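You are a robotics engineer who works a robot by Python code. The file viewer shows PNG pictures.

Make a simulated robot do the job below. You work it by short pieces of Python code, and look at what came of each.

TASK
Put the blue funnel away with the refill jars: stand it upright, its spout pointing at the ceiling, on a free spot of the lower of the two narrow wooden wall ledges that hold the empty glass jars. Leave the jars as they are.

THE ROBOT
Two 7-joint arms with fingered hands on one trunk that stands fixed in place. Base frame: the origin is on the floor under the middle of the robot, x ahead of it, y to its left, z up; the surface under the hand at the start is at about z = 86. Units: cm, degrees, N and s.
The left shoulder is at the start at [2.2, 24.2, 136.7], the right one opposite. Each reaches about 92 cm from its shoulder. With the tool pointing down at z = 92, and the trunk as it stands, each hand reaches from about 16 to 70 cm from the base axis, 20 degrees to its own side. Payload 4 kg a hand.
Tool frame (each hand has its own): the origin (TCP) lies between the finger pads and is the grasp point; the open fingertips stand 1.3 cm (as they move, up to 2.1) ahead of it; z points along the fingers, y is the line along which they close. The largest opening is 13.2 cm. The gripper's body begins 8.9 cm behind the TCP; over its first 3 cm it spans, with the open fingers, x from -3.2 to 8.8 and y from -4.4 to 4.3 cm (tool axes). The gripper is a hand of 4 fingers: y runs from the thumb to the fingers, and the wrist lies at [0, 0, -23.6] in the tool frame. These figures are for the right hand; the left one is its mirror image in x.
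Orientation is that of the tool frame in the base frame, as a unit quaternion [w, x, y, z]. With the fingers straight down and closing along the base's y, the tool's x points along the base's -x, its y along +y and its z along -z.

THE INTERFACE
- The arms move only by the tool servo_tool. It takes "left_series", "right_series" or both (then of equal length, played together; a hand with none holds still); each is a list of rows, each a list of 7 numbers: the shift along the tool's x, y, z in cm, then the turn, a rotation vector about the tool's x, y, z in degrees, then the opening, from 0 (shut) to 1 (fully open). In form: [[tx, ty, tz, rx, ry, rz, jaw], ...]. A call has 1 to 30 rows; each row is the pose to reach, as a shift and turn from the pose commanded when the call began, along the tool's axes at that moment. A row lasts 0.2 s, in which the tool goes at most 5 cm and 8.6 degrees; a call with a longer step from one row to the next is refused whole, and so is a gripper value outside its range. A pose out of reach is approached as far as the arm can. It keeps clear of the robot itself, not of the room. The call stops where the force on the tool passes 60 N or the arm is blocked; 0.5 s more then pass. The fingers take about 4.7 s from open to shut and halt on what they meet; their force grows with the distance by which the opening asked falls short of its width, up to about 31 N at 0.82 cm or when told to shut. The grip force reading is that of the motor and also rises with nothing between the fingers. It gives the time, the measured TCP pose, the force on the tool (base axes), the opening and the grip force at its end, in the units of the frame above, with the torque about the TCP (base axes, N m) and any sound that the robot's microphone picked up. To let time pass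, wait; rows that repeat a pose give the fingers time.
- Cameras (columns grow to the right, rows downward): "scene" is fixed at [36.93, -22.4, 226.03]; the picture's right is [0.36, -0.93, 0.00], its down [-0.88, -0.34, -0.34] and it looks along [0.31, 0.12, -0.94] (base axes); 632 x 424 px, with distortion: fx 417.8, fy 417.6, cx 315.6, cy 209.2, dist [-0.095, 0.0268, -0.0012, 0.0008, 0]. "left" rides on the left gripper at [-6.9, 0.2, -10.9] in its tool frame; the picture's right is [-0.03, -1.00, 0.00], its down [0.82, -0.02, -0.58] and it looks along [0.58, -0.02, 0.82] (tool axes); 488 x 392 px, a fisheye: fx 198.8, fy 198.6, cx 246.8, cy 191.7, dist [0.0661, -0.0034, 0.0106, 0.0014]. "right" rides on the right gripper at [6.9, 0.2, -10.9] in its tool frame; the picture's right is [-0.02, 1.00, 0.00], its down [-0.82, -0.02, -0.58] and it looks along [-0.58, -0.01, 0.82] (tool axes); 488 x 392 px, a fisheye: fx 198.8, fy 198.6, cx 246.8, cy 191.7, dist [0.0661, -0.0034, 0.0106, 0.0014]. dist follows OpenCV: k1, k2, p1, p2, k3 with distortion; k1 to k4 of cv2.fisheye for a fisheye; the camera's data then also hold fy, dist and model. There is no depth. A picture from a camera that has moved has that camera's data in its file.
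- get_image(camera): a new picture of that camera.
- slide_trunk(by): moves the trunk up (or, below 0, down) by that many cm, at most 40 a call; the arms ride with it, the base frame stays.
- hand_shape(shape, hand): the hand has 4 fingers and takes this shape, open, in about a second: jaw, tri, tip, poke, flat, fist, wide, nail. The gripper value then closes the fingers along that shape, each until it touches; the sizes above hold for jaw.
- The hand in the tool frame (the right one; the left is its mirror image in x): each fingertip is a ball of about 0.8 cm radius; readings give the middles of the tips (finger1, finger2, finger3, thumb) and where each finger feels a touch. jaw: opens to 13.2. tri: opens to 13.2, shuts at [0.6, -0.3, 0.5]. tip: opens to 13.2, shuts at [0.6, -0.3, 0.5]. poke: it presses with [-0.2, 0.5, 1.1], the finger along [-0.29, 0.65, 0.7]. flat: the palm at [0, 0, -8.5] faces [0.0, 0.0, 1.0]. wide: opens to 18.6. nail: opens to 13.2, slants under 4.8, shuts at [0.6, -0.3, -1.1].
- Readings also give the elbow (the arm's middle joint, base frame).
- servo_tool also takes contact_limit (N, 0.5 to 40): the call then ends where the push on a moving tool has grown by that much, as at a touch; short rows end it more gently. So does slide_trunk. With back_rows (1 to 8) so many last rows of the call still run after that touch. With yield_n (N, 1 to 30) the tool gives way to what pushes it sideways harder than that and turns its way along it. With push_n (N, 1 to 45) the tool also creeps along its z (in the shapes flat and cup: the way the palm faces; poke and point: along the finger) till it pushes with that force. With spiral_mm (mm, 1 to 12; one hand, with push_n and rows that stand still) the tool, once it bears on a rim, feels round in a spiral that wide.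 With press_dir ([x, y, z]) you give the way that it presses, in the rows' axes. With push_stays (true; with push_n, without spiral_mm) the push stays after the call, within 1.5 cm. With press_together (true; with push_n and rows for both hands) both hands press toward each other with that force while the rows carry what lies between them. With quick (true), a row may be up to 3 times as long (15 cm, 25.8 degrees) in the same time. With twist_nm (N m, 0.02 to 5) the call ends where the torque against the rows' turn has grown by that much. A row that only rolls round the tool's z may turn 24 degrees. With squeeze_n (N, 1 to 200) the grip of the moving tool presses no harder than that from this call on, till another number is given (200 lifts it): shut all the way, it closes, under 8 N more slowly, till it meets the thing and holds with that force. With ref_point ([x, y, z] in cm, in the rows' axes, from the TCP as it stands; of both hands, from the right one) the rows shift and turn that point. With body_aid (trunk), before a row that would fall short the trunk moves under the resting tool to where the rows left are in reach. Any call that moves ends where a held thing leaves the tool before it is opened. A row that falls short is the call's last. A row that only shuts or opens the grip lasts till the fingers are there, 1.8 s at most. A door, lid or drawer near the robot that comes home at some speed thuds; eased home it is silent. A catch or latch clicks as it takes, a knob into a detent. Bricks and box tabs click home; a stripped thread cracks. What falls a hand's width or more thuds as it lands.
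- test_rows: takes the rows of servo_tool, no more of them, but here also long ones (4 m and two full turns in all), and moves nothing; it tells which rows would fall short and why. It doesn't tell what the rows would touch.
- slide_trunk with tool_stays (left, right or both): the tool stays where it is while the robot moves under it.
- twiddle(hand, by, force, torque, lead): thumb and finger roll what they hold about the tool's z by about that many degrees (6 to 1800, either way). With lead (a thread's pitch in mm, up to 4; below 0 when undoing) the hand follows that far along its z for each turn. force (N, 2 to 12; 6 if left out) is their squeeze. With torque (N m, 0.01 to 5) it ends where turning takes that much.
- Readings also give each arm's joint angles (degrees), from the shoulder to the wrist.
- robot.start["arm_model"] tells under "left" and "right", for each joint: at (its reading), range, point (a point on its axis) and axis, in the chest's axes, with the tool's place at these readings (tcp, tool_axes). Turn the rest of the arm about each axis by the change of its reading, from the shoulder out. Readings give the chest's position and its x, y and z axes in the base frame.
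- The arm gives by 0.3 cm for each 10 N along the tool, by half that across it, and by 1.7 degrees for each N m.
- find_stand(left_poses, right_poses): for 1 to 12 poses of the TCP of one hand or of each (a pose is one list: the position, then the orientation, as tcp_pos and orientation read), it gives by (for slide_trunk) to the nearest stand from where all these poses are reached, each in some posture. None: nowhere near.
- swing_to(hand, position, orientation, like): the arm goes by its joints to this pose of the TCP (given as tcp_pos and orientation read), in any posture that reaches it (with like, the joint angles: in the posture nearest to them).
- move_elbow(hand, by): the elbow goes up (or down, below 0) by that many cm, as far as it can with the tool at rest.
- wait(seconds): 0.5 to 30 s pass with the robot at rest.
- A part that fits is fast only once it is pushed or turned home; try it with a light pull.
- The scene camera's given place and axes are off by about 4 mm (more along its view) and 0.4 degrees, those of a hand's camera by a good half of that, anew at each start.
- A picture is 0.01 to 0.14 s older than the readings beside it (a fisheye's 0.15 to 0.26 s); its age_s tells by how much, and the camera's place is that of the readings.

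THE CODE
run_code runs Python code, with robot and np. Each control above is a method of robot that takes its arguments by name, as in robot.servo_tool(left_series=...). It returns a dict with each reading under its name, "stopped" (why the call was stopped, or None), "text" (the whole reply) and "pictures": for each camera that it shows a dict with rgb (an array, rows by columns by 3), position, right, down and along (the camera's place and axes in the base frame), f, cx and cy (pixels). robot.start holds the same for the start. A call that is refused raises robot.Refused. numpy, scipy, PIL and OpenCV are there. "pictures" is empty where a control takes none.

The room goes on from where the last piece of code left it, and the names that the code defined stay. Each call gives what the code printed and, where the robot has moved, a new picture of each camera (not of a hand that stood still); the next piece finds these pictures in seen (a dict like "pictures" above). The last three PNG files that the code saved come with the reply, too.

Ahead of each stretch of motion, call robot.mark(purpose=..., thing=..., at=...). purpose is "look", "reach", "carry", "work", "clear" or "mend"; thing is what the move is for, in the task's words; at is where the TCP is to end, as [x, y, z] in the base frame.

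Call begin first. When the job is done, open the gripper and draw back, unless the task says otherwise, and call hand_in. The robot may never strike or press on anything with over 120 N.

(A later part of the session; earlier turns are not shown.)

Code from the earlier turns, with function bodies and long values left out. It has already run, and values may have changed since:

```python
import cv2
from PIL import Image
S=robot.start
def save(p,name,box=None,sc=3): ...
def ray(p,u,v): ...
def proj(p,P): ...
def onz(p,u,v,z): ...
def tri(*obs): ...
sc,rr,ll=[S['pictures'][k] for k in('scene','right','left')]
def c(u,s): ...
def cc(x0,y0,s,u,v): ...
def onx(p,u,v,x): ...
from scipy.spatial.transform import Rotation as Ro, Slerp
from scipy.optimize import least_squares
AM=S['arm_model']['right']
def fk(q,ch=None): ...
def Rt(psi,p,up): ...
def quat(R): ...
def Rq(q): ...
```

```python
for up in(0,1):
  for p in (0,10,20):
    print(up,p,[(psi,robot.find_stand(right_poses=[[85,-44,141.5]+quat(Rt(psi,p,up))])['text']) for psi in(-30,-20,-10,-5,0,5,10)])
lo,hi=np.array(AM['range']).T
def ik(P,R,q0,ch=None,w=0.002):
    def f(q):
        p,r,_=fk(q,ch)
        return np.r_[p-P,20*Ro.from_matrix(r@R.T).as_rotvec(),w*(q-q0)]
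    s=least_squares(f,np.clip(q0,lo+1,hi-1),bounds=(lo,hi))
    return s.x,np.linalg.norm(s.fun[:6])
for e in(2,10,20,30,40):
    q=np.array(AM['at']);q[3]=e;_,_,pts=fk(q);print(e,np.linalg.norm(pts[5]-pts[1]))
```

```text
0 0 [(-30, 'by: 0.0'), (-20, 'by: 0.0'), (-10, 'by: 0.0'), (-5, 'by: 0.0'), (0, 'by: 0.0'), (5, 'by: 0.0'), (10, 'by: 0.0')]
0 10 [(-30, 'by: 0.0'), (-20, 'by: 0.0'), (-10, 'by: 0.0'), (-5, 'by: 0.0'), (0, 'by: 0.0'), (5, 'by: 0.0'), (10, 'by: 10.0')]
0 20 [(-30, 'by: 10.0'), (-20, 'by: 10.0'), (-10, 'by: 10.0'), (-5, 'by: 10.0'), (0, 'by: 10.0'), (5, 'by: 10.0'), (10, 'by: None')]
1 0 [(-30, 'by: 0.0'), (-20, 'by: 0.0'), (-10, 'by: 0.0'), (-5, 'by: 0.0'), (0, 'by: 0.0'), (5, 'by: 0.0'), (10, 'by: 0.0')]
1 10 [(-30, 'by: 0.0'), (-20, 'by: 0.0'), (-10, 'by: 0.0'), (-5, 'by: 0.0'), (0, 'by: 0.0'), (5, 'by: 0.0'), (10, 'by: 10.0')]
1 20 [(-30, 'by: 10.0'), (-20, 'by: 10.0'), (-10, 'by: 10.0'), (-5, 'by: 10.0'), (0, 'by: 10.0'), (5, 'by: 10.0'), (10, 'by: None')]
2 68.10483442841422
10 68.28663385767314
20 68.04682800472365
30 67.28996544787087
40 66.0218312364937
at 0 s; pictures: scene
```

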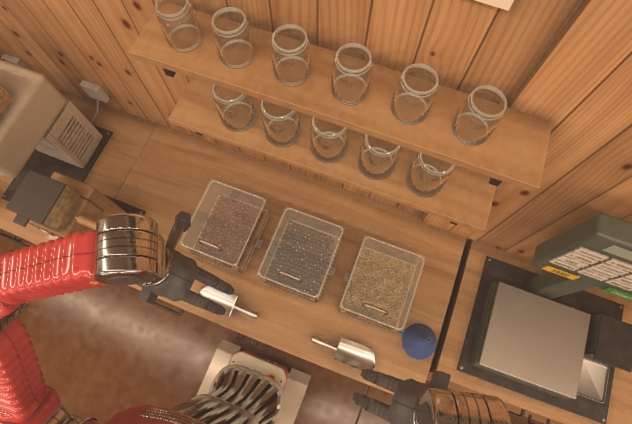

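```python
cur={'P':np.array(S['right_tcp_pos'],float),'R':Rq(S['right_orientation']),'j':1.0}
def path(way,n=None,start=None,vmax=4.5,wmax=8,smooth=True,ease=True):
    st=start or cur
    Ps=np.array([st['P']]+[np.array(w[0],float) for w in way]);Rs=Ro.from_matrix([st['R']]+[w[1] for w in way]);js=[st['j']]+[w[2] for w in way]
    d=[max(np.linalg.norm(Ps[i+1]-Ps[i])/vmax,np.degrees((Rs[i+1]*Rs[i].inv()).magnitude())/wmax,1e-3) for i in range(len(way))]
    t=np.r_[0,np.cumsum(d)]
    if n is None: n=int(np.ceil(t[-1]))+(2 if ease else 0)
    v=np.ones(n)
    if ease and n>=4: v[[0,-1]]=.35;v[[1,-2]]=.7
    s=np.clip(np.cumsum(v)/v.sum()*t[-1],0,t[-1])
    from scipy.interpolate import PchipInterpolator,interp1d
    P=(PchipInterpolator(t,Ps) if smooth and len(way)>1 else interp1d(t,Ps,axis=0))(s)
    R=Slerp(t,Rs)(s).as_matrix();J=np.interp(s,t,js)
    rows=[[*map(float,st['R'].T@(p-st['P'])),*map(float,np.degrees(Ro.from_matrix(st['R'].T@r).as_rotvec())),float(j)] for p,r,j in zip(P,R,J)]
    return rows,P,R
Rg=Rt(25,10,0);Rp=Rt(-20,10,0)
G=np.array([53.2,-52,96.0])
pre=G-Rg[:,2]*10+[0,0,5]
rows,P,R=path([(pre,Rg,.5)])
print(len(rows),pre,robot.test_rows(right_series=rows)['text'])
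def longrows(way):
    return [[*map(float,cur['R'].T@(np.array(p)-cur['P'])),*map(float,np.degrees(Ro.from_matrix(cur['R'].T@r).as_rotvec())),.5] for p,r in way]
print(robot.test_rows(right_series=longrows([(pre,Rg),(G,Rg),(G+[0,0,17],Rg),([68,-45,143],Rp),([85,-44,143],Rp),([85,-44,141],Rp)]))['text'])
q=np.array(AM['at'])
for p,r in zip(P,R):
    q,e=ik(p,r,q);print(q.round(),round(e,2),fk(q)[2][3].round())
```

```text
16 [ 44.27461065 -56.16197741 102.73648178] every row is in reach
right fingertips at the last pose, as now bent (base frame): [[41.2, -49.3, 101.0], [41.8, -49.0, 104.6], [48.0, -62.4, 104.6], [47.5, -62.7, 101.0]]
right hand would fall short: row 4, 5, 6 (row 4: joint 5 at its end (1 is at the shoulder); short by 21.6 cm and 31.0 degrees; another posture of the arm reaches the last pose; with body_aid the robot looks for a place from which the rows are in reach)
right fingertips at the last pose, as now bent (base frame): [[87.6, -37.0, 139.3], [88.2, -37.2, 142.9], [83.1, -51.2, 142.9], [82.5, -50.9, 139.3]]
[ -2. 144.  26.  77. -36. 111. 103.] 0.0 [  6. -44. 166.]
[  1. 139.  25.  84. -39. 105. 104.] 0.0 [  5. -46. 164.]
[  5. 132.  23.  94. -44.  97. 106.] 0.0 [  3. -50. 161.]
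[ 11. 124.  19. 102. -51.  90. 107.] 0.0 [  1. -53. 157.]
[ 18. 115.  13. 110. -59.  86. 108.] 0.0 [  0. -56. 152.]
[ 33. 108.  -3. 115. -66.  81. 107.] 0.0 [ -1. -58. 147.]
[ 46. 113. -26. 120. -66.  66. 100.] 0.0 [ -5. -57. 147.]
[ 51. 116. -41. 123. -67.  51.  92.] 0.0 [ -7. -57. 147.]
[ 55. 117. -55. 124. -66.  39.  83.] 0.0 [ -8. -57. 146.]
[ 60. 116. -69. 122. -63.  28.  70.] 0.0 [ -8. -57. 144.]
[ 71. 114. -86. 119. -54.  22.  52.] 0.0 [ -8. -58. 141.]
[  91.  112. -109.  113.  -41.   21.   29.] 0.0 [ -8. -58. 135.]
[ 116.  114. -133.  105.  -32.   25.   11.] 0.0 [ -8. -57. 129.]
[ 118.  108. -147.   95.    9.   30.  -31.] 0.01 [ -5. -58. 130.]
[  97.   92. -147.   87.   48.   46.  -62.] 0.0 [  3. -60. 134.]
[  89.   86. -147.   82.   57.   55.  -67.] 0.0 [  6. -59. 134.]
at 0 s; pictures: scene
```

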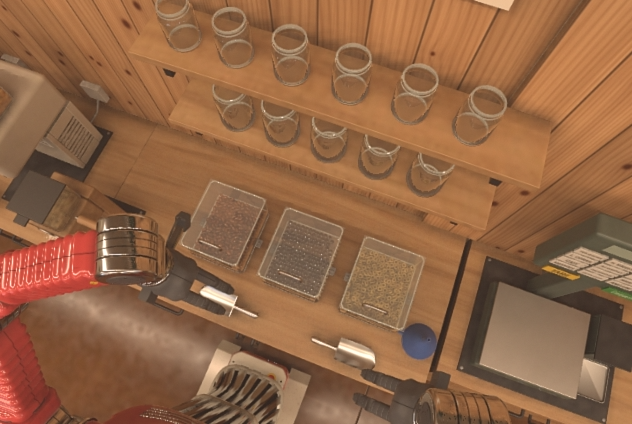

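```python
rng=np.random.default_rng(0)
for up in (0,1):
  for (p1,p2) in((25,-20),(-28,7)):
    Rg=Rt(p1,10,up);Rp=Rt(p2,10,up);pre=G-Rg[:,2]*10+[0,0,5]
    _,P,R=path([(G,Rg,0),(G+[0,0,17],Rg,0),([68,-45,143],Rp,0),([85,-44,143],Rp,0)],start={'P':pre,'R':Rg,'j':0},smooth=False)
    sols=[]
    for k in range(14):
        q0=np.r_[0,35,0,80,rng.uniform(-150,150),rng.uniform(-60,60),rng.uniform(-150,150)]
        q,e=ik(pre,Rg,q0,w=np.array([1,1,1,1,.01,.01,.01])*.003)
        if e<.05 and not any(np.abs(q-s).max()<15 for s in sols): sols.append(q)
    for q in sols:
        Q=[q];E=[]
        for p,r in zip(P,R):
            q,e=ik(p,r,q);Q.append(q);E.append(e)
        Q=np.array(Q)
        print('up',up,p1,p2,'err',round(max(E),2));print(Q[[0,4,8,12,16,-1]].round())
```

```text
up 0 25 -20 err 0.95
[[ -12.   32.   39.   82.  110.  -63. -172.]
 [   6.   22.   38.   72.   90.  -66. -172.]
 [   7.   28.   38.   95.   83.  -66. -144.]
 [  28.   23.   24.  112.   34.  -68. -102.]
 [  56.   15.    6.   96.   -4.  -73.  -85.]
 [  73.   11.    1.   56.  -11.  -50.  -79.]]
up 0 25 -20 err 0.0
[[ -22.   44.   28.   82.  -49.   51.   -1.]
 [  -2.   40.   13.   69.  -54.   48.   -5.]
 [ -15.   58.   19.   95.  -57.   30.   25.]
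 [  18.   49.    9.  112. -142.   50.  106.]
 [  67.   50.  -38.   96. -164.   68.  136.]
 [  85.   34.  -55.   56. -164.   48.  136.]]
up 0 25 -20 err 7.01
[[-26.  50.  23.  82. 144. -46. 172.]
 [ -4.  45.   6.  69. 138. -43. 170.]
 [-23.  71.  12.  95. 164. -21. 172.]
 [ 12.  72. -14. 111. 164.  28. 172.]
 [ 67. -13.  36.  96. 160.  66.  61.]
 [ 79.  -5.  37.  56. 151.  43.  76.]]
up 0 -28 7 err 0.0
[[ -25.   35.    0.  121.  -44.  -46.  -10.]
 [  -9.   34.   -4.   98.  -47.  -36.   -6.]
 [  -7.   53.   -1.  120.  -16.  -53.  -21.]
 [  22.   69.  -11.  114.   22.  -45.  -38.]
 [  61.   56.  -26.   89.   56.  -47.  -79.]
 [  80.   34.  -32.   47.   61.  -39. -105.]]
up 0 -28 7 err 8.66
[[-25.  35.   0. 121. 136.  46. 170.]
 [ -9.  32.  -2.  98. 133.  34. 172.]
 [ -7.  54.  -2. 120. 164.  54. 161.]
 [ 18.  71. -20. 114. 164.  38. 172.]
 [ 61.  65. -51.  91. 164.  14. 172.]
 [ 83.  41. -66.  44. 164.  -6. 172.]]
up 0 -28 7 err 0.3
[[ -11.  -14.   34.  121. -164.   25.   69.]
 [   2.   -5.   34.   98. -163.   17.   68.]
 [  29.  -21.   55.  120. -164.   54.   41.]
 [  34.    9.   30.  114. -159.   73.   69.]
 [  59.   16.   22.   89. -151.   78.   65.]
 [  77.   15.   17.   47. -153.   54.   54.]]
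up 1 25 -20 err 0.0
[[-26.  50.  23.  82. -36.  46. 172.]
 [ -4.  45.   6.  69. -42.  43. 170.]
 [-25.  73.  12.  95. -12.  20. 172.]
 [ 23.  77. -17. 112.  27. -33. 145.]
 [ 64.  47. -32.  96.  14. -69. 133.]
 [ 79.  29. -38.  56.   9. -50. 127.]]
up 1 25 -20 err 6.0
[[-22.  44.  28.  82. 131. -51.  -1.]
 [ -2.  40.  13.  69. 126. -48.  -5.]
 [-15.  58.  19.  95. 123. -30.  25.]
 [-22. 113.   3. 112. 164.  29.  38.]
 [-29. 147.  -0.  95. 164.  28.  77.]
 [-56. 147.  26.  58. 164.  14.  68.]]
up 1 25 -20 err 1.19
[[ -37.   72.    5.   82. -164.  -41.  -43.]
 [   6.   66.  -35.   69. -164.  -38.  -45.]
 [  -3.   93.  -29.   95. -129.  -27.  -57.]
 [ -23.  130.   -9.  112.  -31.  -37. -111.]
 [ -31.  147.   13.   96.   28.  -38. -146.]
 [ -60.  147.   44.   60.   34.  -32. -172.]]
up 1 25 -20 err 0.95
[[ -12.   32.   39.   82.  -70.   63. -172.]
 [   6.   22.   38.   73.  -90.   66. -172.]
 [   7.   28.   38.   95.  -97.   66. -144.]
 [  28.   23.   24.  112. -146.   68. -102.]
 [  67.   50.  -38.   96. -164.   68.  -44.]
 [  85.   34.  -55.   56. -164.   48.  -44.]]
up 1 -28 7 err 3.18
[[ -25.   35.    0.  121.  136.   46.  -10.]
 [  -9.   34.   -4.   98.  133.   35.   -6.]
 [  -7.   54.   -1.  120.  164.   54.  -20.]
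 [ 133.   79. -147.  113.  164.   37.   24.]
 [ 140.   59. -147.   87.  164.    4.   41.]
 [ 116.   39. -131.   47.  164.   -9.   46.]]
up 1 -28 7 err 0.0
[[-25.  35.   0. 121. -44. -46. 170.]
 [ -9.  32.  -2.  98. -47. -34. 172.]
 [ -7.  51.   0. 120. -15. -53. 157.]
 [ 21.  68. -10. 114.  22. -45. 141.]
 [ 61.  55. -26.  89.  56. -48. 100.]
 [ 80.  34. -32.  47.  60. -40.  75.]]
up 1 -28 7 err 1.6
[[ -22.   54.  -15.  121.  -45.  -61. -172.]
 [  -5.   48.  -20.   98.  -47.  -47. -170.]
 [   8.   76.  -30.  120.  -19.  -61. -172.]
 [ 138.   79. -147.  114.    4.  -38. -172.]
 [ 141.   59. -147.   89.   17.   -9. -172.]
 [ 120.   35. -144.   47.   24.   10. -164.]]
up 1 -28 7 err 0.3
[[ -11.  -14.   34.  121. -164.   25. -111.]
 [   2.   -5.   34.   98. -163.   17. -112.]
 [  29.  -21.   55.  120. -164.   54. -139.]
 [  34.    8.   30.  114. -159.   73. -111.]
 [  59.   16.   22.   89. -151.   78. -115.]
 [  77.   15.   17.   47. -153.   54. -126.]]
at 0 s; pictures: none, as the robot has not moved
```

```python
Rg=Rt(-28,10,0);Rp=Rt(6,10,0)
pre=G-Rg[:,2]*11+[0,0,7]
print(pre)
print(robot.test_rows(right_series=longrows([(pre,Rg),(G,Rg),(G+[0,0,17],Rg),([68,-45,143],Rp),([85,-44,143],Rp),([85.5,-44,141],Rp)]))['text'])
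q1,e=ik(pre,Rg,np.array([-25,40,0,121,-44,-46,-10.]));print(q1,e)
q0=np.array(AM['at'])
for s in np.linspace(0,1,11):
    p,r,pts=fk(q0+s*(q1-q0));print(p.round(),'cam',(p+r@[8.8,0,-10.9]).round(),'elbow',pts[3].round())
print('scoop',[onz(rr,c(u,3),c(v,3),89).round(1) for u,v in[(720,300),(740,278),(745,330),(815,300)]])
```

```text
[ 43.63513002 -46.91426842 104.91012995]
right hand would fall short: row 1, 2, 3, 4 (row 1: joint 4 at its end (1 is at the shoulder); short by 24.2 cm and 37.0 degrees; another posture of the arm reaches the last pose; with body_aid the robot looks for a place from which the rows are in reach)
right fingertips at the last pose, as now bent (base frame): [[84.8, -36.5, 139.3], [85.4, -36.5, 142.9], [87.0, -51.2, 142.9], [86.4, -51.3, 139.3]]
[-27.30831461  38.31139698   0.2996015  125.72394645 -42.01010004
 -50.20964053 -10.73879711] 0.00013810274174058982
[ 35. -38. 159.] cam [ 26. -38. 170.] elbow [  7. -42. 167.]
[ 42. -41. 152.] cam [ 31. -44. 161.] elbow [  8. -48. 162.]
[ 47. -43. 145.] cam [ 36. -49. 151.] elbow [  8. -53. 157.]
[ 51. -43. 139.] cam [ 39. -51. 141.] elbow [  8. -56. 151.]
[ 54. -44. 133.] cam [ 42. -51. 132.] elbow [  7. -58. 145.]
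[ 56. -44. 127.] cam [ 44. -51. 124.] elbow [  6. -60. 138.]
[ 56. -45. 123.] cam [ 45. -49. 117.] elbow [  4. -59. 131.]
[ 56. -45. 118.] cam [ 44. -48. 111.] elbow [  1. -58. 125.]
[ 53. -46. 114.] cam [ 42. -46. 106.] elbow [ -2. -55. 119.]
[ 49. -47. 109.] cam [ 38. -44. 101.] elbow [ -5. -51. 115.]
[ 44. -47. 105.] cam [ 33. -41.  98.] elbow [ -8. -46. 111.]
scoop [array([ 41.4, -40.8,  89. ]), array([ 38.6, -38.1,  89. ]), array([ 45.6, -37.6,  89. ]), array([ 41.6, -28.4,  89. ])]
at 0 s; pictures: scene
```

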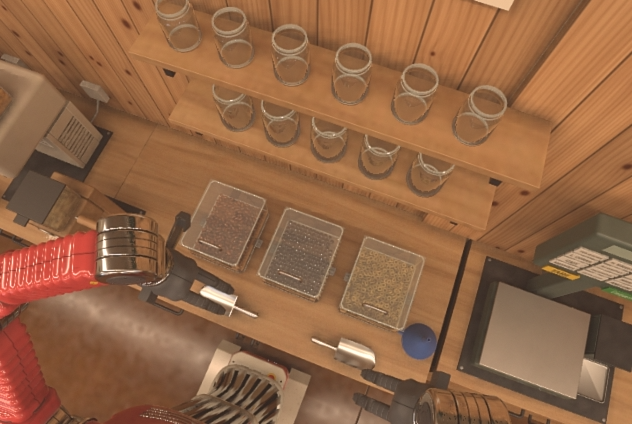

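```python
pre=np.array([43.5,-46.9,106.5])
robot.mark(purpose='reach',thing='blue funnel',at=G.tolist())
r=robot.swing_to(hand='right',position=pre.tolist(),orientation=quat(Rg),like=[-27,42,0,126,-38,-50,-12])
print(r['text'])
cur={'P':np.array(r['right_tcp_pos'],float),'R':Rq(r['right_orientation']),'j':1.0}
```

```text
time: 6.1
left_tcp_pos: [39.74, 2.7, 155.1]
left_orientation: [0.0, 0.0, 1.0, -0.001]
left_force: [-0.4, 0.0, 0.2]
left_wrist_torque: [-0.03, 0.01, -0.01]
left_opening: 13.19
left_gripper_force: 0.1
left_shape: jaw
left_fingertips: [[-1.78, 7.36, 0.5], [1.79, 7.38, 0.55], [1.81, -7.41, 0.55], [-1.75, -7.38, 0.45]]
left_joint angles: [142.2, 10.6, -96.3, 66.3, -43.1, 112.3, -27.4]
left_elbow: [24.57, 27.76, 164.01]
right_tcp_pos: [43.51, -46.93, 106.52]
right_orientation: [0.625, 0.183, 0.743, -0.156]
right_force: [0.0, 0.7, 0.2]
right_wrist_torque: [-0.02, 0.01, -0.03]
right_opening: 13.18
right_gripper_force: 0.1
right_shape: jaw
right_fingertips: [[1.86, 7.39, 0.53], [-1.77, 7.38, 0.48], [-1.72, -7.41, 0.48], [1.83, -7.37, 0.57]]
right_joint angles: [-28.0, 39.1, 1.7, 128.5, -39.5, -51.6, -13.0]
right_elbow: [-8.0, -46.56, 111.38]
trunk travel left (down, up): [-59.2, 16.3]
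chest position: [0.22, 0.11, 136.52]
chest axes: [[1.0, 0.0002, -0.008], [-0.0002, 1.0, 0.0], [0.008, 0.0, 1.0]]
at 6 s; pictures: scene, right
```

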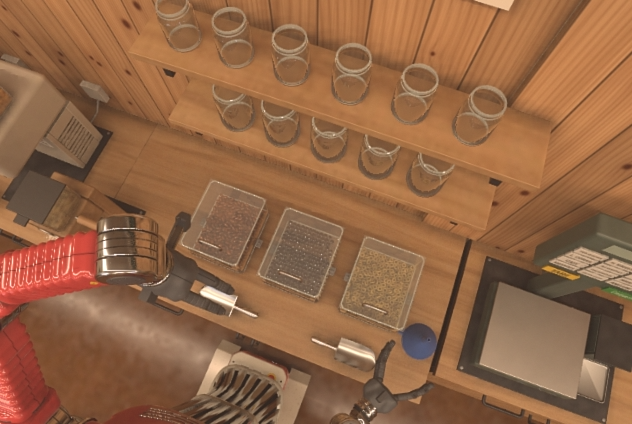

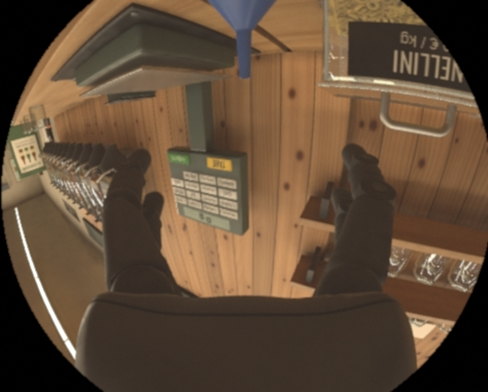

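```python
r1=robot.get_image(camera='right')['pictures']['right']
save(r1,'a.png',(195,0,295,100),10)
save(r1,'b.png',(275,170,365,300),8)
print(r1['position'])
```

```text
[ 33.06 -41.14 101.55]
at 6 s; pictures: a.png, b.png
```

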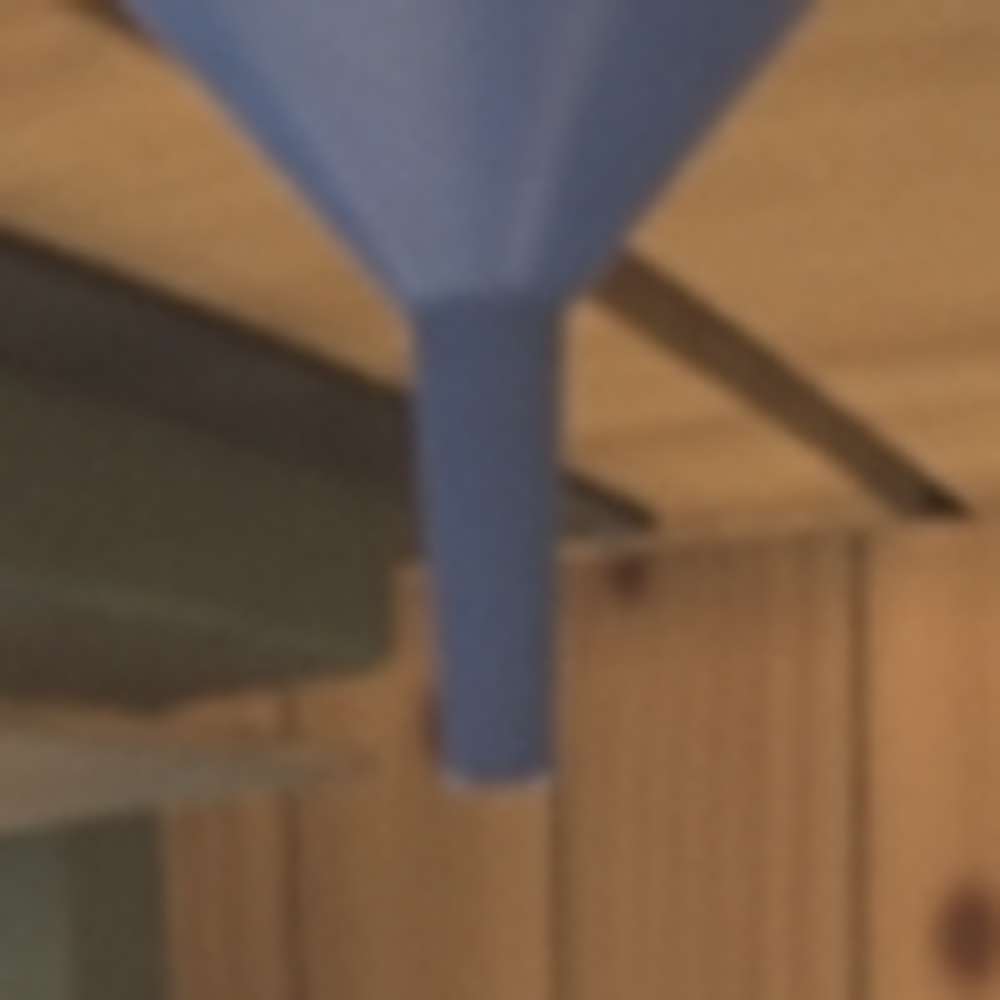

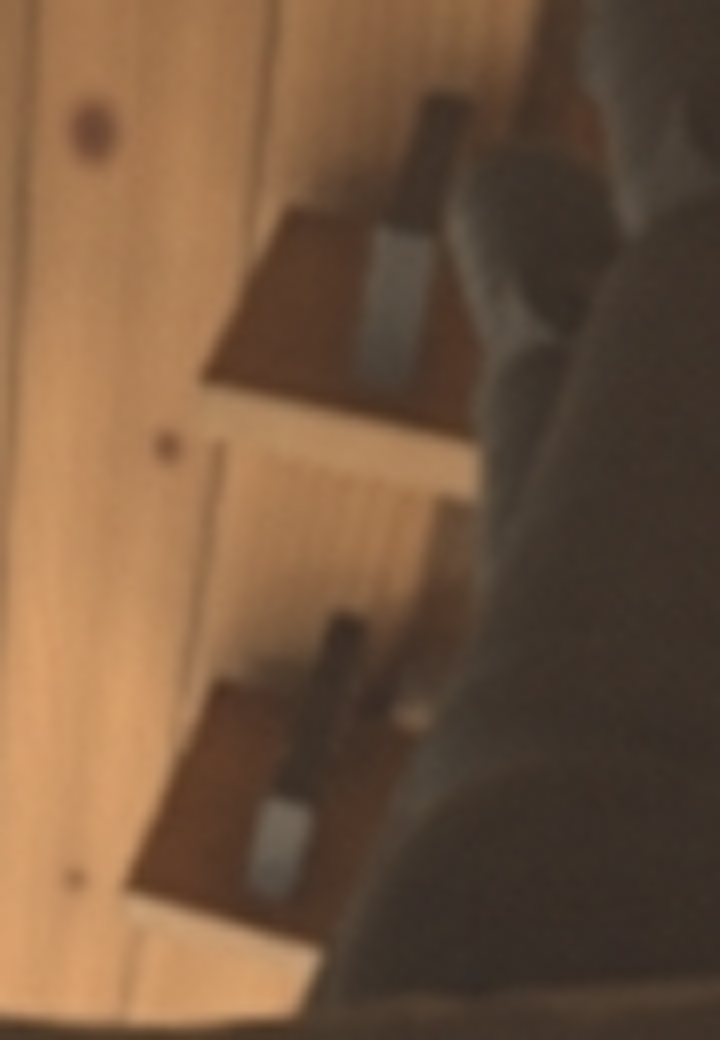

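```python
tipobs=[(sc,*cc(380,300,10,487,398)),(ll,*cc(350,40,12,620,384)),(rr,*cc(190,100,12,243,440))]
t1=(r1,*cc(195,0,10,497,783))
print('tip',tri(*tipobs,t1,t1,t1,t1))
def ond(p,u,v,P):
    o,d=ray(p,u,v);n=np.array(P,float)-o;n[2]=0;return o+d*((P-o)@n)/(d@n)
T=tri(*tipobs,t1,t1,t1,t1)[0]
for uv in[(443,783),(552,780),(412,315),(566,308),(180,65),(815,0)]: print(ond(r1,*cc(195,0,10,*uv),T).round(2))
print('lowFR top',tri((sc,*cc(390,70,6,574,958)),(rr,*cc(190,200,8,172,408)),(r1,*cc(275,170,8,194,430))))
print('upFR top',tri((sc,*cc(390,70,6,899,707)),(r1,*cc(275,170,8,123,920))))
print('bracket',tri((sc,*cc(390,70,6,648,697)),(r1,*cc(275,170,8,275,797))),tri((sc,*cc(390,70,6,596,680)),(r1,*cc(275,170,8,313,803))))
print('bin corner',tri((sc,*cc(380,300,10,232,315)),(ll,*cc(350,40,12,415,340)),(r1,326,84)))
```

```text
tip (array([ 53.08, -51.98,  98.79]), [0.43, 0.19, 0.21, 0.08, 0.08, 0.08, 0.08])
[ 52.77 -52.55  98.81]
[ 53.33 -51.53  98.81]
[ 52.68 -52.72  93.62]
[ 53.45 -51.3   93.58]
[ 51.54 -54.82  90.54]
[ 54.74 -48.91  89.94]
lowFR top (array([ 77.93, -49.87, 131.86]), [0.38, 0.36, 0.18])
upFR top (array([ 78.11, -49.72, 158.14]), [0.04, 0.04])
bracket (array([ 80.12, -44.75, 150.13]), [0.07, 0.07]) (array([ 80.19, -43.1 , 149.9 ]), [0.17, 0.17])
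bin corner (array([ 52.7 , -43.54,  99.66]), [0.23, 0.21, 0.08])
at 6 s; pictures: none, as the robot has not moved
```

```python
def go(way,n=None,jaws=None,smooth=True,ease=True,**kw):
    global cur
    rows,P,R=path(way,n=n,smooth=smooth,ease=ease)
    if jaws is not None:
        for a,j in zip(rows,np.broadcast_to(jaws,len(rows))): a[6]=float(j)
    r=robot.servo_tool(right_series=rows,**kw)
    cur={'P':np.array(r['right_tcp_pos'],float),'R':Rq(r['right_orientation']),'j':rows[-1][6]}
    print('\n'.join(l for l in r['text'].split('\n') if not l.startswith('left_')));print('stopped',r['stopped'])
    return r
SP=np.array([53.08,-52.02,96.15])
G=SP-Rg[:,2]*0.15
h=np.array([Rg[0,2],Rg[1,2],0]);h/=np.linalg.norm(h)
r=go([(G-h*7.5+[0,0,3.5],Rg,.33),(G-h*2.8+[0,0,.5],Rg,.33)],n=17,jaws=.33)
r2=robot.get_image(camera='right')['pictures']['right']
save(r2,'a.png',(150,20,350,240),5)
```

```text
time: 9.9
right_tcp_pos: [50.6, -50.67, 96.74]
right_orientation: [0.621, 0.187, 0.745, -0.154]
right_force: [-0.3, -0.3, -0.9]
right_wrist_torque: [0.03, 0.02, -0.02]
right_opening: 4.34
right_gripper_force: 0.0
right_shape: jaw
right_fingertips: [[1.87, 2.93, 0.52], [-1.75, 2.87, 0.54], [-1.8, -2.97, 0.59], [1.77, -2.95, 0.45]]
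right_joint angles: [-13.7, 32.5, -3.1, 101.7, -49.9, -36.8, -4.0]
right_elbow: [-2.14, -43.06, 106.79]
right joints allow a turn about the tool's z of: [220.0, -200.0]
trunk travel left (down, up): [-59.2, 16.3]
chest position: [0.26, 0.1, 136.52]
chest axes: [[1.0, 0.0, -0.0082], [0.0, 1.0, 0.0001], [0.0082, -0.0001, 1.0]]
stopped None
at 10 s; pictures: scene, right, a.png
```

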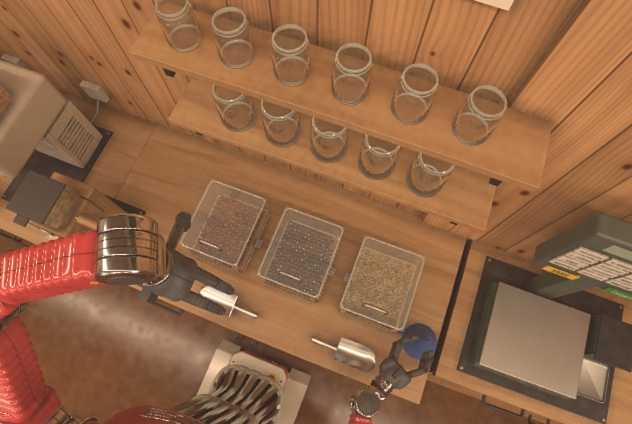

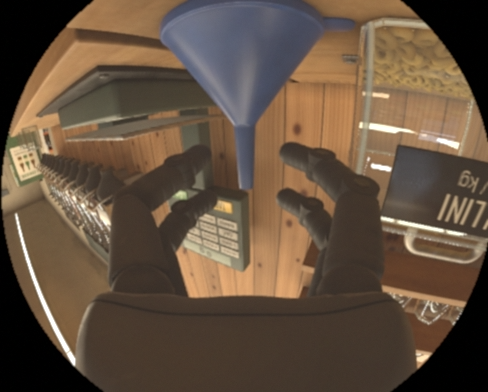

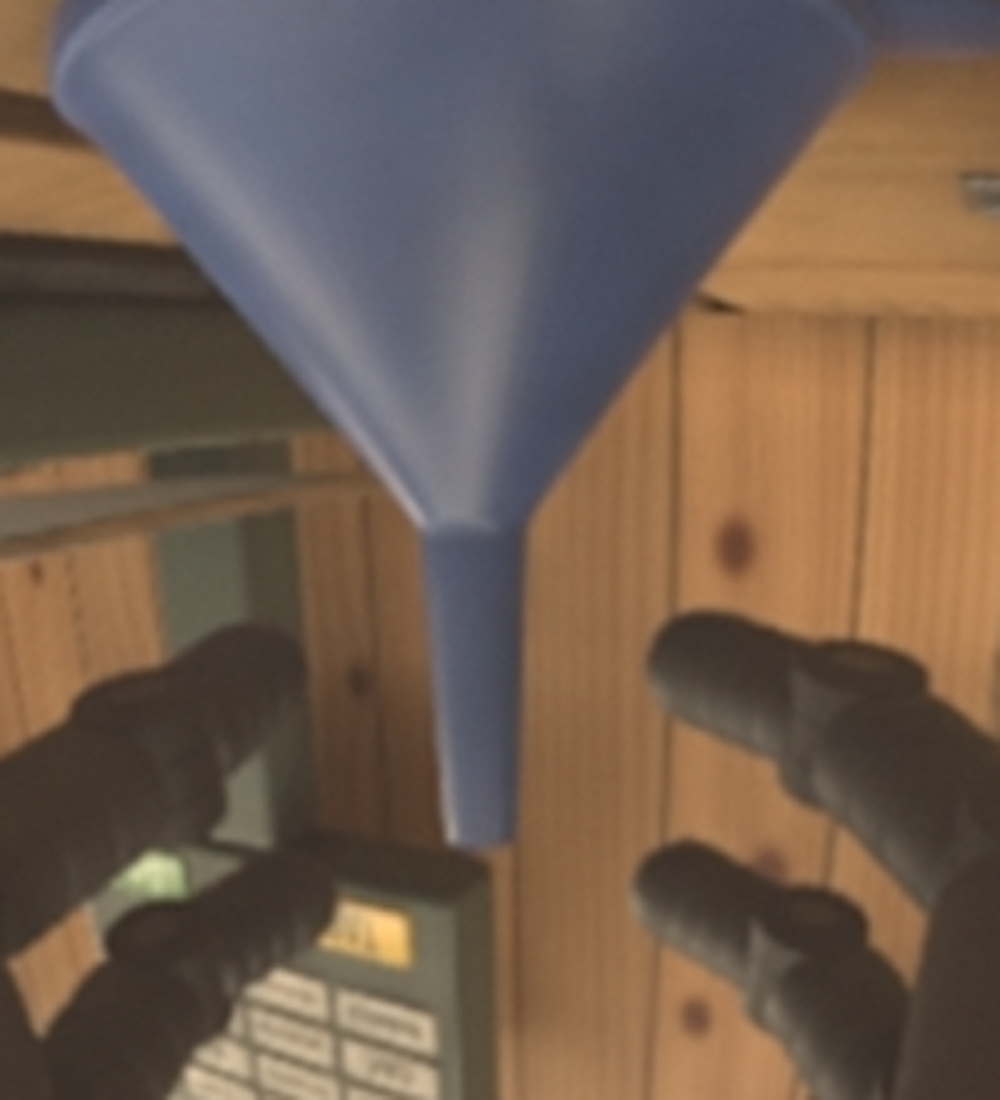

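```python
t2=(r2,*cc(150,20,5,481,836))
print('tip',tri(t1,t2),tri(*tipobs,t1,t1,t2,t2))
print('neck',tri((r1,*cc(195,0,10,489,311)),(r2,*cc(150,20,5,475,528))))
P0,R0=cur['P'],cur['R']
def intool(p,u,v,x):
    o,d=ray(p,u,v);o=R0.T@(o-P0);d=R0.T@d;return (o+d*(x-o[0])/d[0]).round(2)
print('knuckle',[intool(r2,u,v,1.8) for u,v in[(379,185),(381,215),(384,250),(384,290)]])
print('tips pred',(proj(r2,np.array(r['right_fingertips'])@R0.T+P0)-[150,20]+.5)*5)
print('bin corner in tool at grasp',Rg.T@(np.array([52.5,-43.9,99.3])-G),Rg.T@(np.array([52.5,-43.9,95])-G))
print('bin corner',tri((sc,*cc(380,300,10,232,315)),(r1,326,84),(r2,355,222)), [onx(r2,u,v,52.6).round(1) for u,v in[(362,30),(359,100),(355,170)]])
print('rim',[ond(r2,u,v,SP).round(2) for u,v in[(161,35),(323,28),(357,24)]])
s2=robot.get_image(camera='scene')['pictures']['scene']
save(s2,'a.png',(370,305,460,395),10)
save(r2,'b.png',(150,0,400,120),5)
```

```text
tip (array([ 53.92, -52.55,  98.71]), [0.03, 0.03]) (array([ 53.2 , -52.09,  98.55]), [0.42, 0.2, 0.19, 0.26, 0.26, 0.21, 0.21])
neck (array([ 53.52, -52.27,  93.42]), [0.01, 0.01])
knuckle [array([ 1.8 ,  6.99, -3.23]), array([ 1.8 ,  5.74, -5.49]), array([ 1.8 ,  4.86, -7.28]), array([ 1.8 ,  4.11, -8.73])]
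tips pred [[712.75086126 663.54338525]
 [684.47639624 891.5616898 ]
 [286.61351366 900.6539053 ]
 [248.45551898 684.47802208]]
bin corner in tool at grasp [-2.35125173  6.89724095 -4.65551585] [ 1.88342161  6.89724095 -3.90882869]
bin corner (array([ 52.99, -43.53,  99.52]), [0.19, 0.13, 0.21]) [array([ 52.6, -44.4,  87.4]), array([ 52.6, -44.4,  91.4]), array([ 52.6, -44.2,  95.5])]
rim [array([ 50.29, -57.06,  86.21]), array([ 55.87, -46.97,  86.06]), array([ 57.21, -44.56,  85.31])]
at 10 s; pictures: a.png, b.png
```

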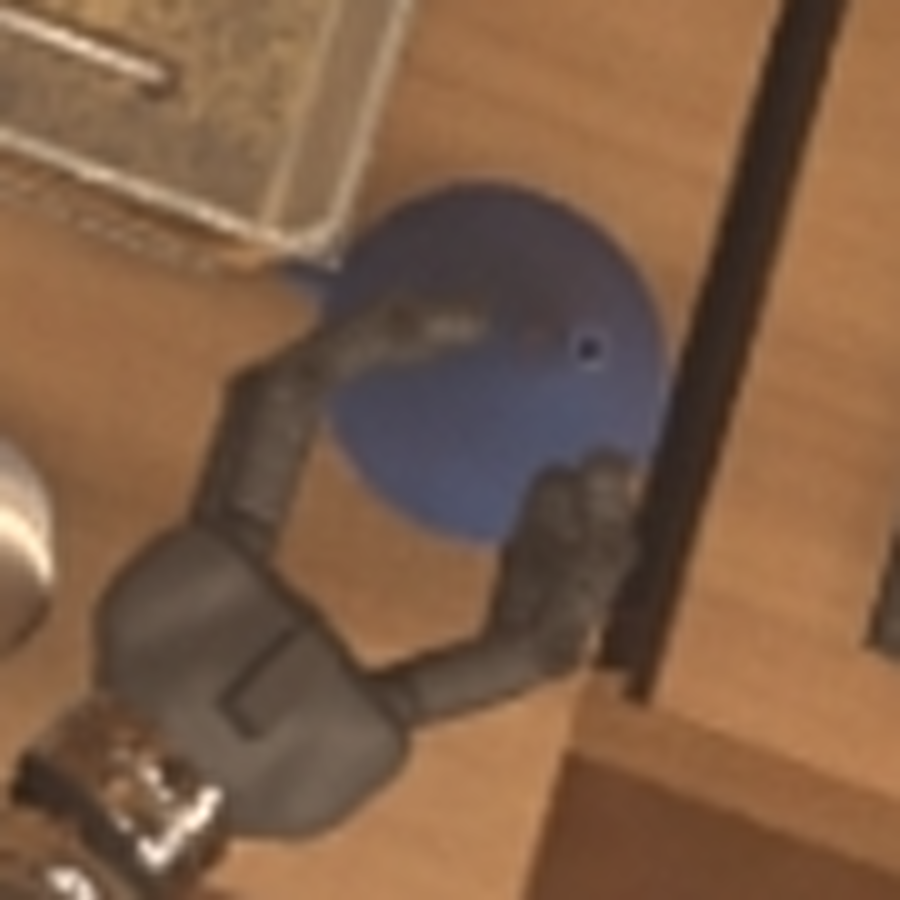

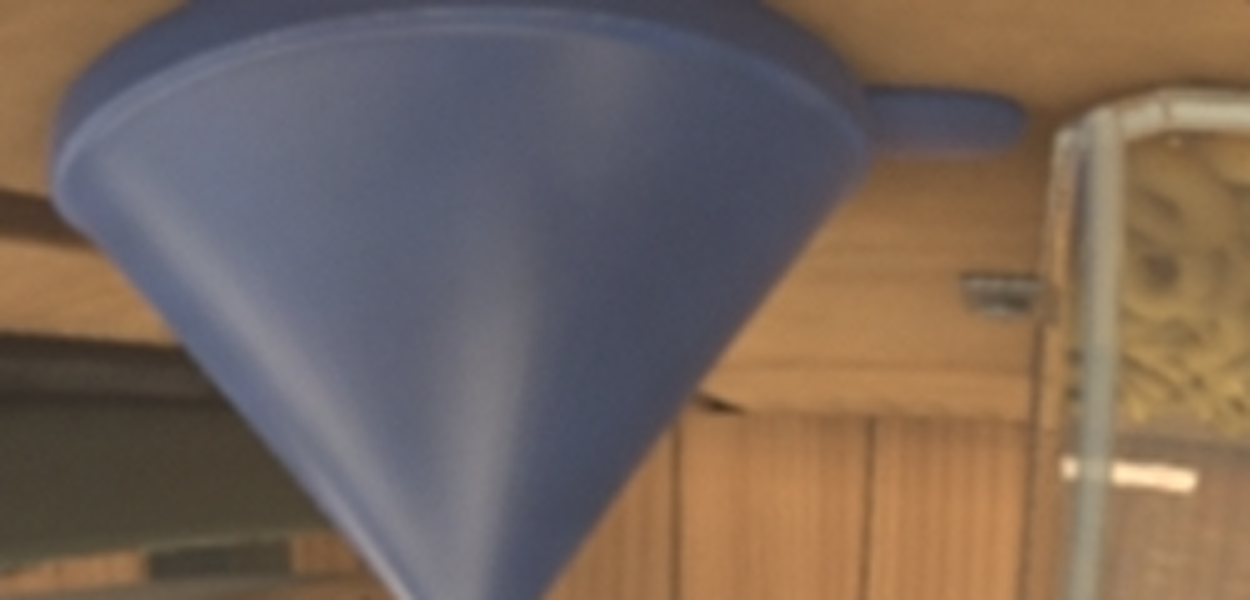

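```python
def overlay(p,name,box,s,curves):
    im=cv2.resize(p['rgb'][box[1]:box[3],box[0]:box[2]],None,fx=s,fy=s,interpolation=cv2.INTER_CUBIC)
    for C,col in curves:
        uv=(proj(p,C)-box[:2]+.5)*s-.5
        for a in uv: cv2.circle(im,tuple(int(round(x)) for x in a),1,col,-1)
    Image.fromarray(im).save(name)
def circ(C,rad,n=60):
    a=np.linspace(0,2*np.pi,n);return np.array(C)+rad*np.stack([np.cos(a),np.sin(a),0*a],1)
ims=[robot.get_image(camera='scene')['pictures']['scene']['rgb'].astype(float) for _ in range(3)]
s2=dict(s2);s2['rgb']=np.clip(np.mean(ims,0)*1.4,0,255).astype(np.uint8)
tips=np.array(r['right_fingertips'])@R0.T+P0
overlay(s2,'a.png',(390,315,450,375),16,[(circ(t,.8,24),(0,255,0)) for t in tips]+[(circ([53.1,-52,98.7],.6,20),(255,0,0)),(circ([53.8,-52.45,98.7],.6,20),(255,255,0))])
def edge(p,box):
    im=p['rgb'].astype(float);b=(im[...,2]-im[...,0])
    b=cv2.resize(b[box[1]:box[3],box[0]:box[2]],None,fx=8,fy=8,interpolation=cv2.INTER_CUBIC)
    cs,_=cv2.findContours((b>-33).astype(np.uint8),cv2.RETR_EXTERNAL,cv2.CHAIN_APPROX_NONE)
    C=max(cs,key=cv2.contourArea)[:,0][::8];return (C+.5)/8-.5+box[:2]
for p,box in((sc,(397,319,440,364)),(rr,(198,110,236,143))):
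    E=edge(p,box);X=np.array([onz(p,*e,86.3) for e in E])[:,:2]
    s=least_squares(lambda a:np.linalg.norm(X-a[:2],axis=1)-a[2],[53.3,-52,5.8],loss='cauchy',f_scale=.1);print(s.x)
overlay(r2,'b.png',(150,0,350,200),5,[(circ([53.1,-52,86.8],5.8,150),(255,0,0)),(circ([53.8,-52.45,86.8],5.8,150),(255,255,0))])
```

```text
[ 53.39342299 -51.77172305   5.718273  ]
[ 53.10927892 -52.24865775   5.74130838]
at 10 s; pictures: a.png, b.png
```

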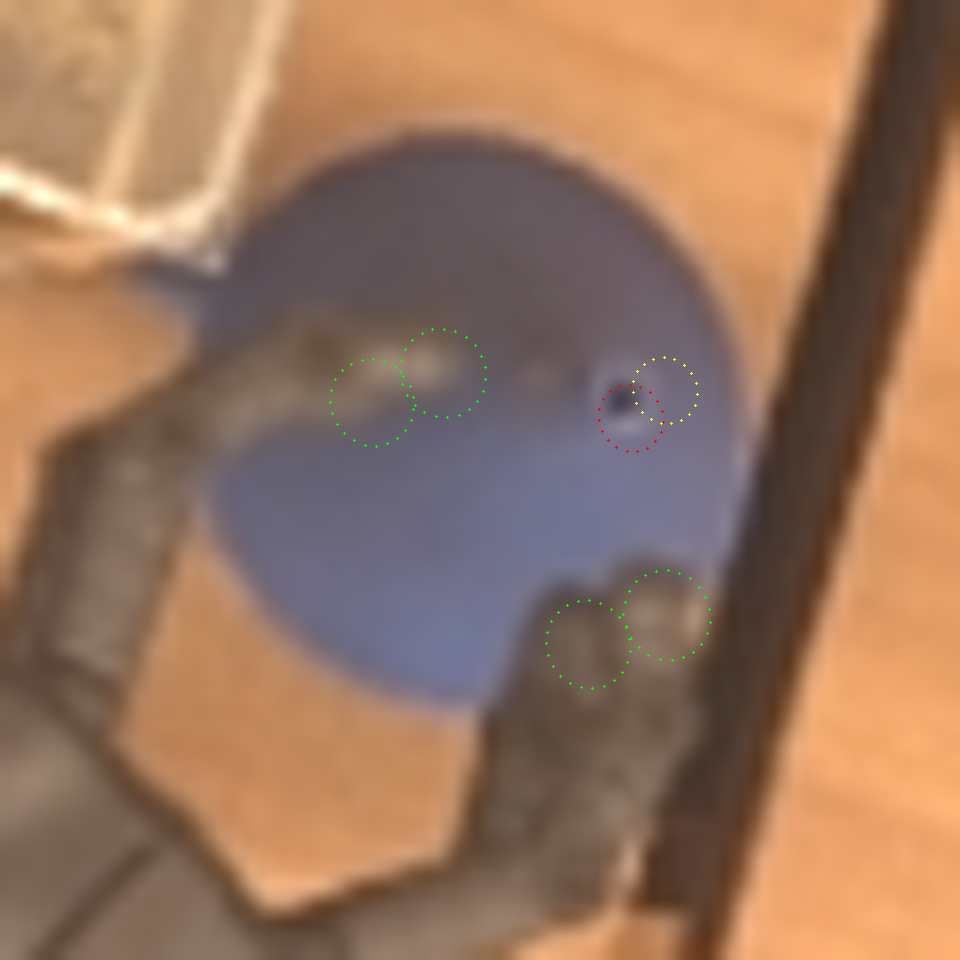

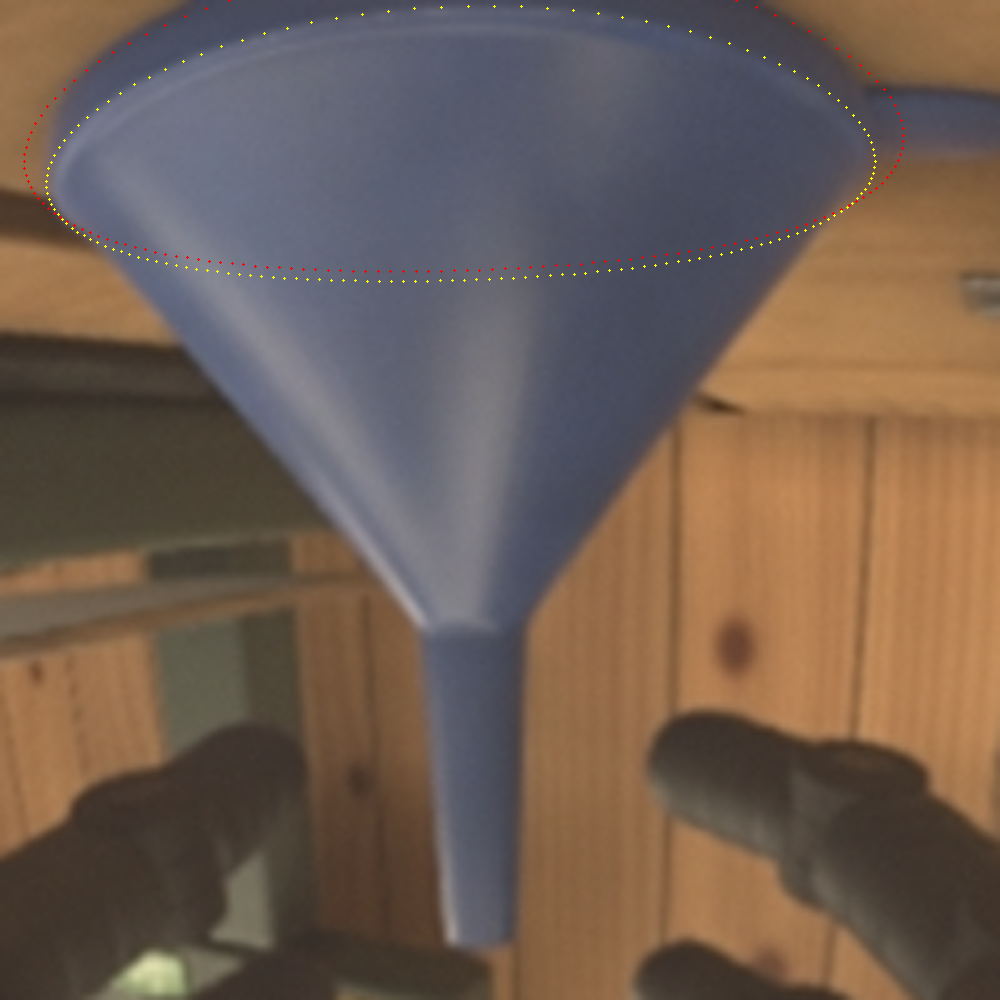

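```python
Rg=Rt(-26,7,0)
SP=np.array([53.45,-52.25,96.1]);G=SP-Rg[:,2]*0.35
r=go([(G,Rg,.19)],n=8,jaws=.19,contact_limit=4)
r3=robot.get_image(camera='right')['pictures']['right']
P0,R0=cur['P'],cur['R'];tips=np.array(r['right_fingertips'])@R0.T+P0
s3=robot.get_image(camera='scene')['pictures']['scene'];s3['rgb']=np.clip(s3['rgb']*1.4,0,255).astype(np.uint8)
overlay(s3,'a.png',(390,315,450,375),16,[(circ(t,.8,12),(0,255,0)) for t in tips])
save(r3,'b.png',(190,110,300,240),8)
```

```text
time: 11.8
right_tcp_pos: [53.14, -51.83, 96.09]
right_orientation: [0.646, 0.168, 0.73, -0.149]
right_force: [-0.3, 0.5, 0.1]
right_wrist_torque: [0.0, 0.01, -0.02]
right_opening: 2.51
right_gripper_force: 0.0
right_shape: jaw
right_fingertips: [[1.77, 2.12, 0.53], [-1.72, 2.0, 0.5], [-1.84, -2.14, 0.54], [1.86, -2.1, 0.49]]
right_joint angles: [-9.7, 30.5, -1.7, 93.9, -59.6, -29.3, 3.2]
right_elbow: [-0.4, -42.09, 106.21]
right joints allow a turn about the tool's z of: [300.0, -210.0]
trunk travel left (down, up): [-59.2, 16.3]
chest position: [0.24, 0.08, 136.52]
chest axes: [[1.0, 0.0, -0.0082], [0.0, 1.0, 0.0002], [0.0082, -0.0002, 1.0]]
stopped None
at 12 s; pictures: scene, right, a.png, b.png
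```

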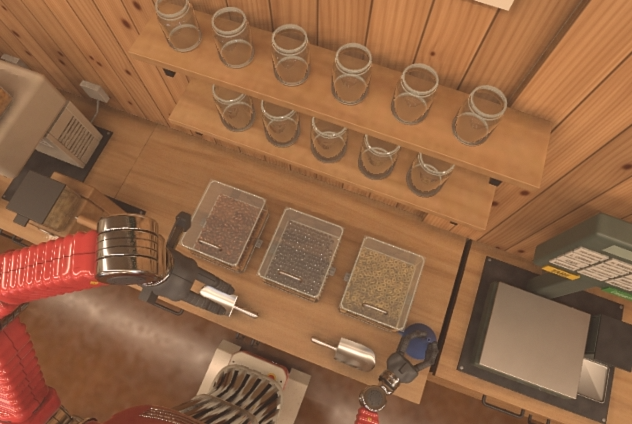

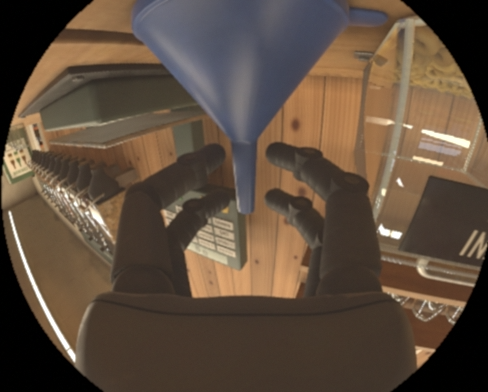

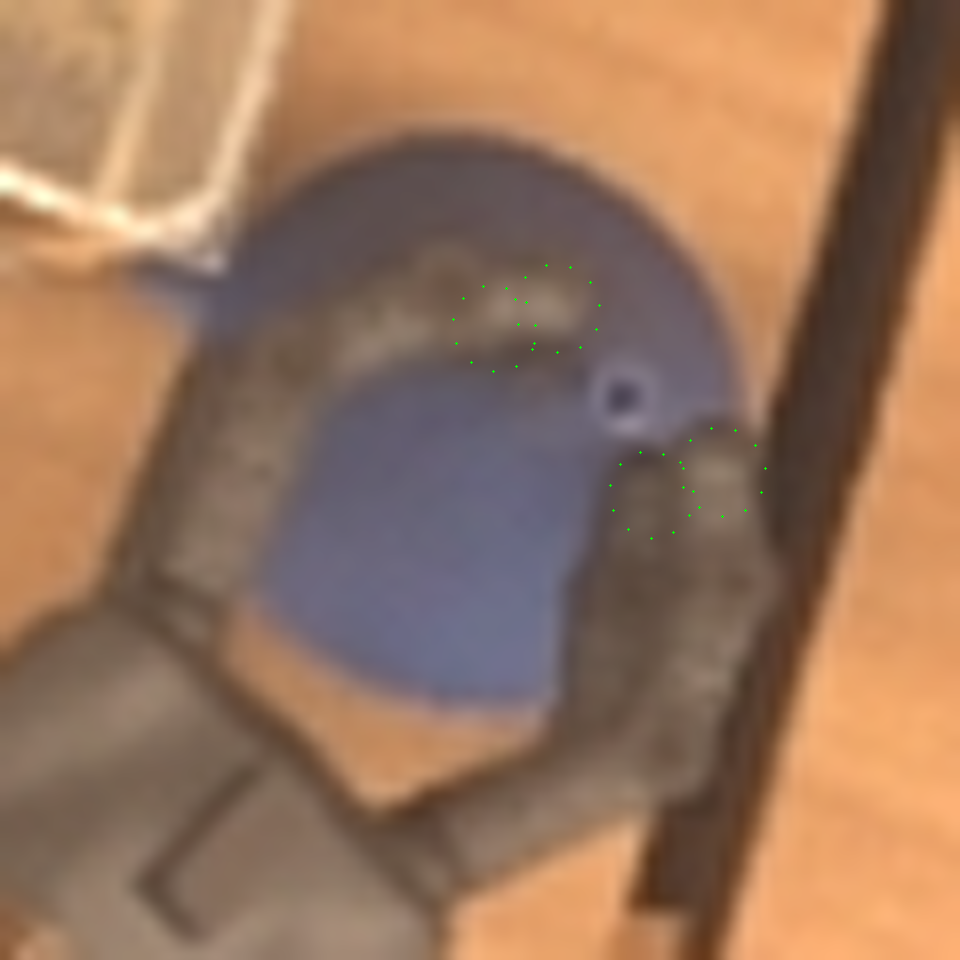

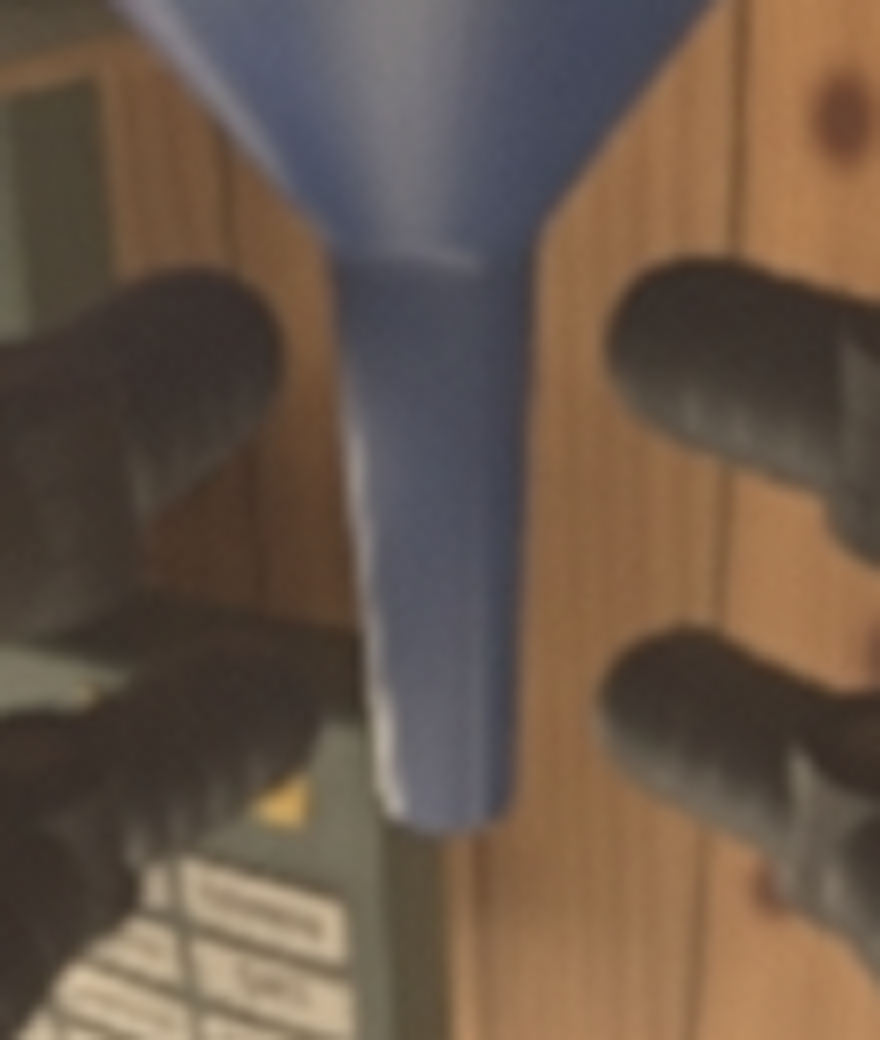

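```python
G2=cur['P']+cur['R']@[0,-.1,-.2]
r=go([(G2,cur['R'],0)],n=4,jaws=[.16,.12,0,0],ease=False,squeeze_n=12)
r4=robot.get_image(camera='right')['pictures']['right']
save(r4,'b.png',(190,110,300,240),8)
```

```text
time: 13.7
right_tcp_pos: [52.85, -52.09, 96.17]
right_orientation: [0.645, 0.168, 0.73, -0.149]
right_force: [-0.3, 0.4, 2.1]
right_wrist_torque: [0.04, 0.05, 0.01]
right_opening: 1.61
right_gripper_force: 12.2
right_shape: jaw
right_fingertips: [[1.81, 1.38, 0.48], [-1.79, 1.16, 0.3], [-1.77, -1.23, 0.33], [1.82, -1.44, 0.38]]
right_touch: [[1.88, 0.85, 0.41], [-1.86, 0.81, 0.09], [-1.77, -0.68, 0.06], [1.91, -0.9, 0.39]]
right_joint angles: [-10.1, 30.7, -1.6, 94.2, -59.1, -29.3, 3.1]
right_elbow: [-0.54, -42.28, 106.39]
right joints allow a turn about the tool's z of: [300.0, -210.0]
trunk travel left (down, up): [-59.2, 16.3]
chest position: [0.23, 0.12, 136.53]
chest axes: [[1.0, -0.0001, -0.008], [0.0001, 1.0, -0.0001], [0.008, 0.0001, 1.0]]
stopped None
at 14 s; pictures: scene, right, b.png
```

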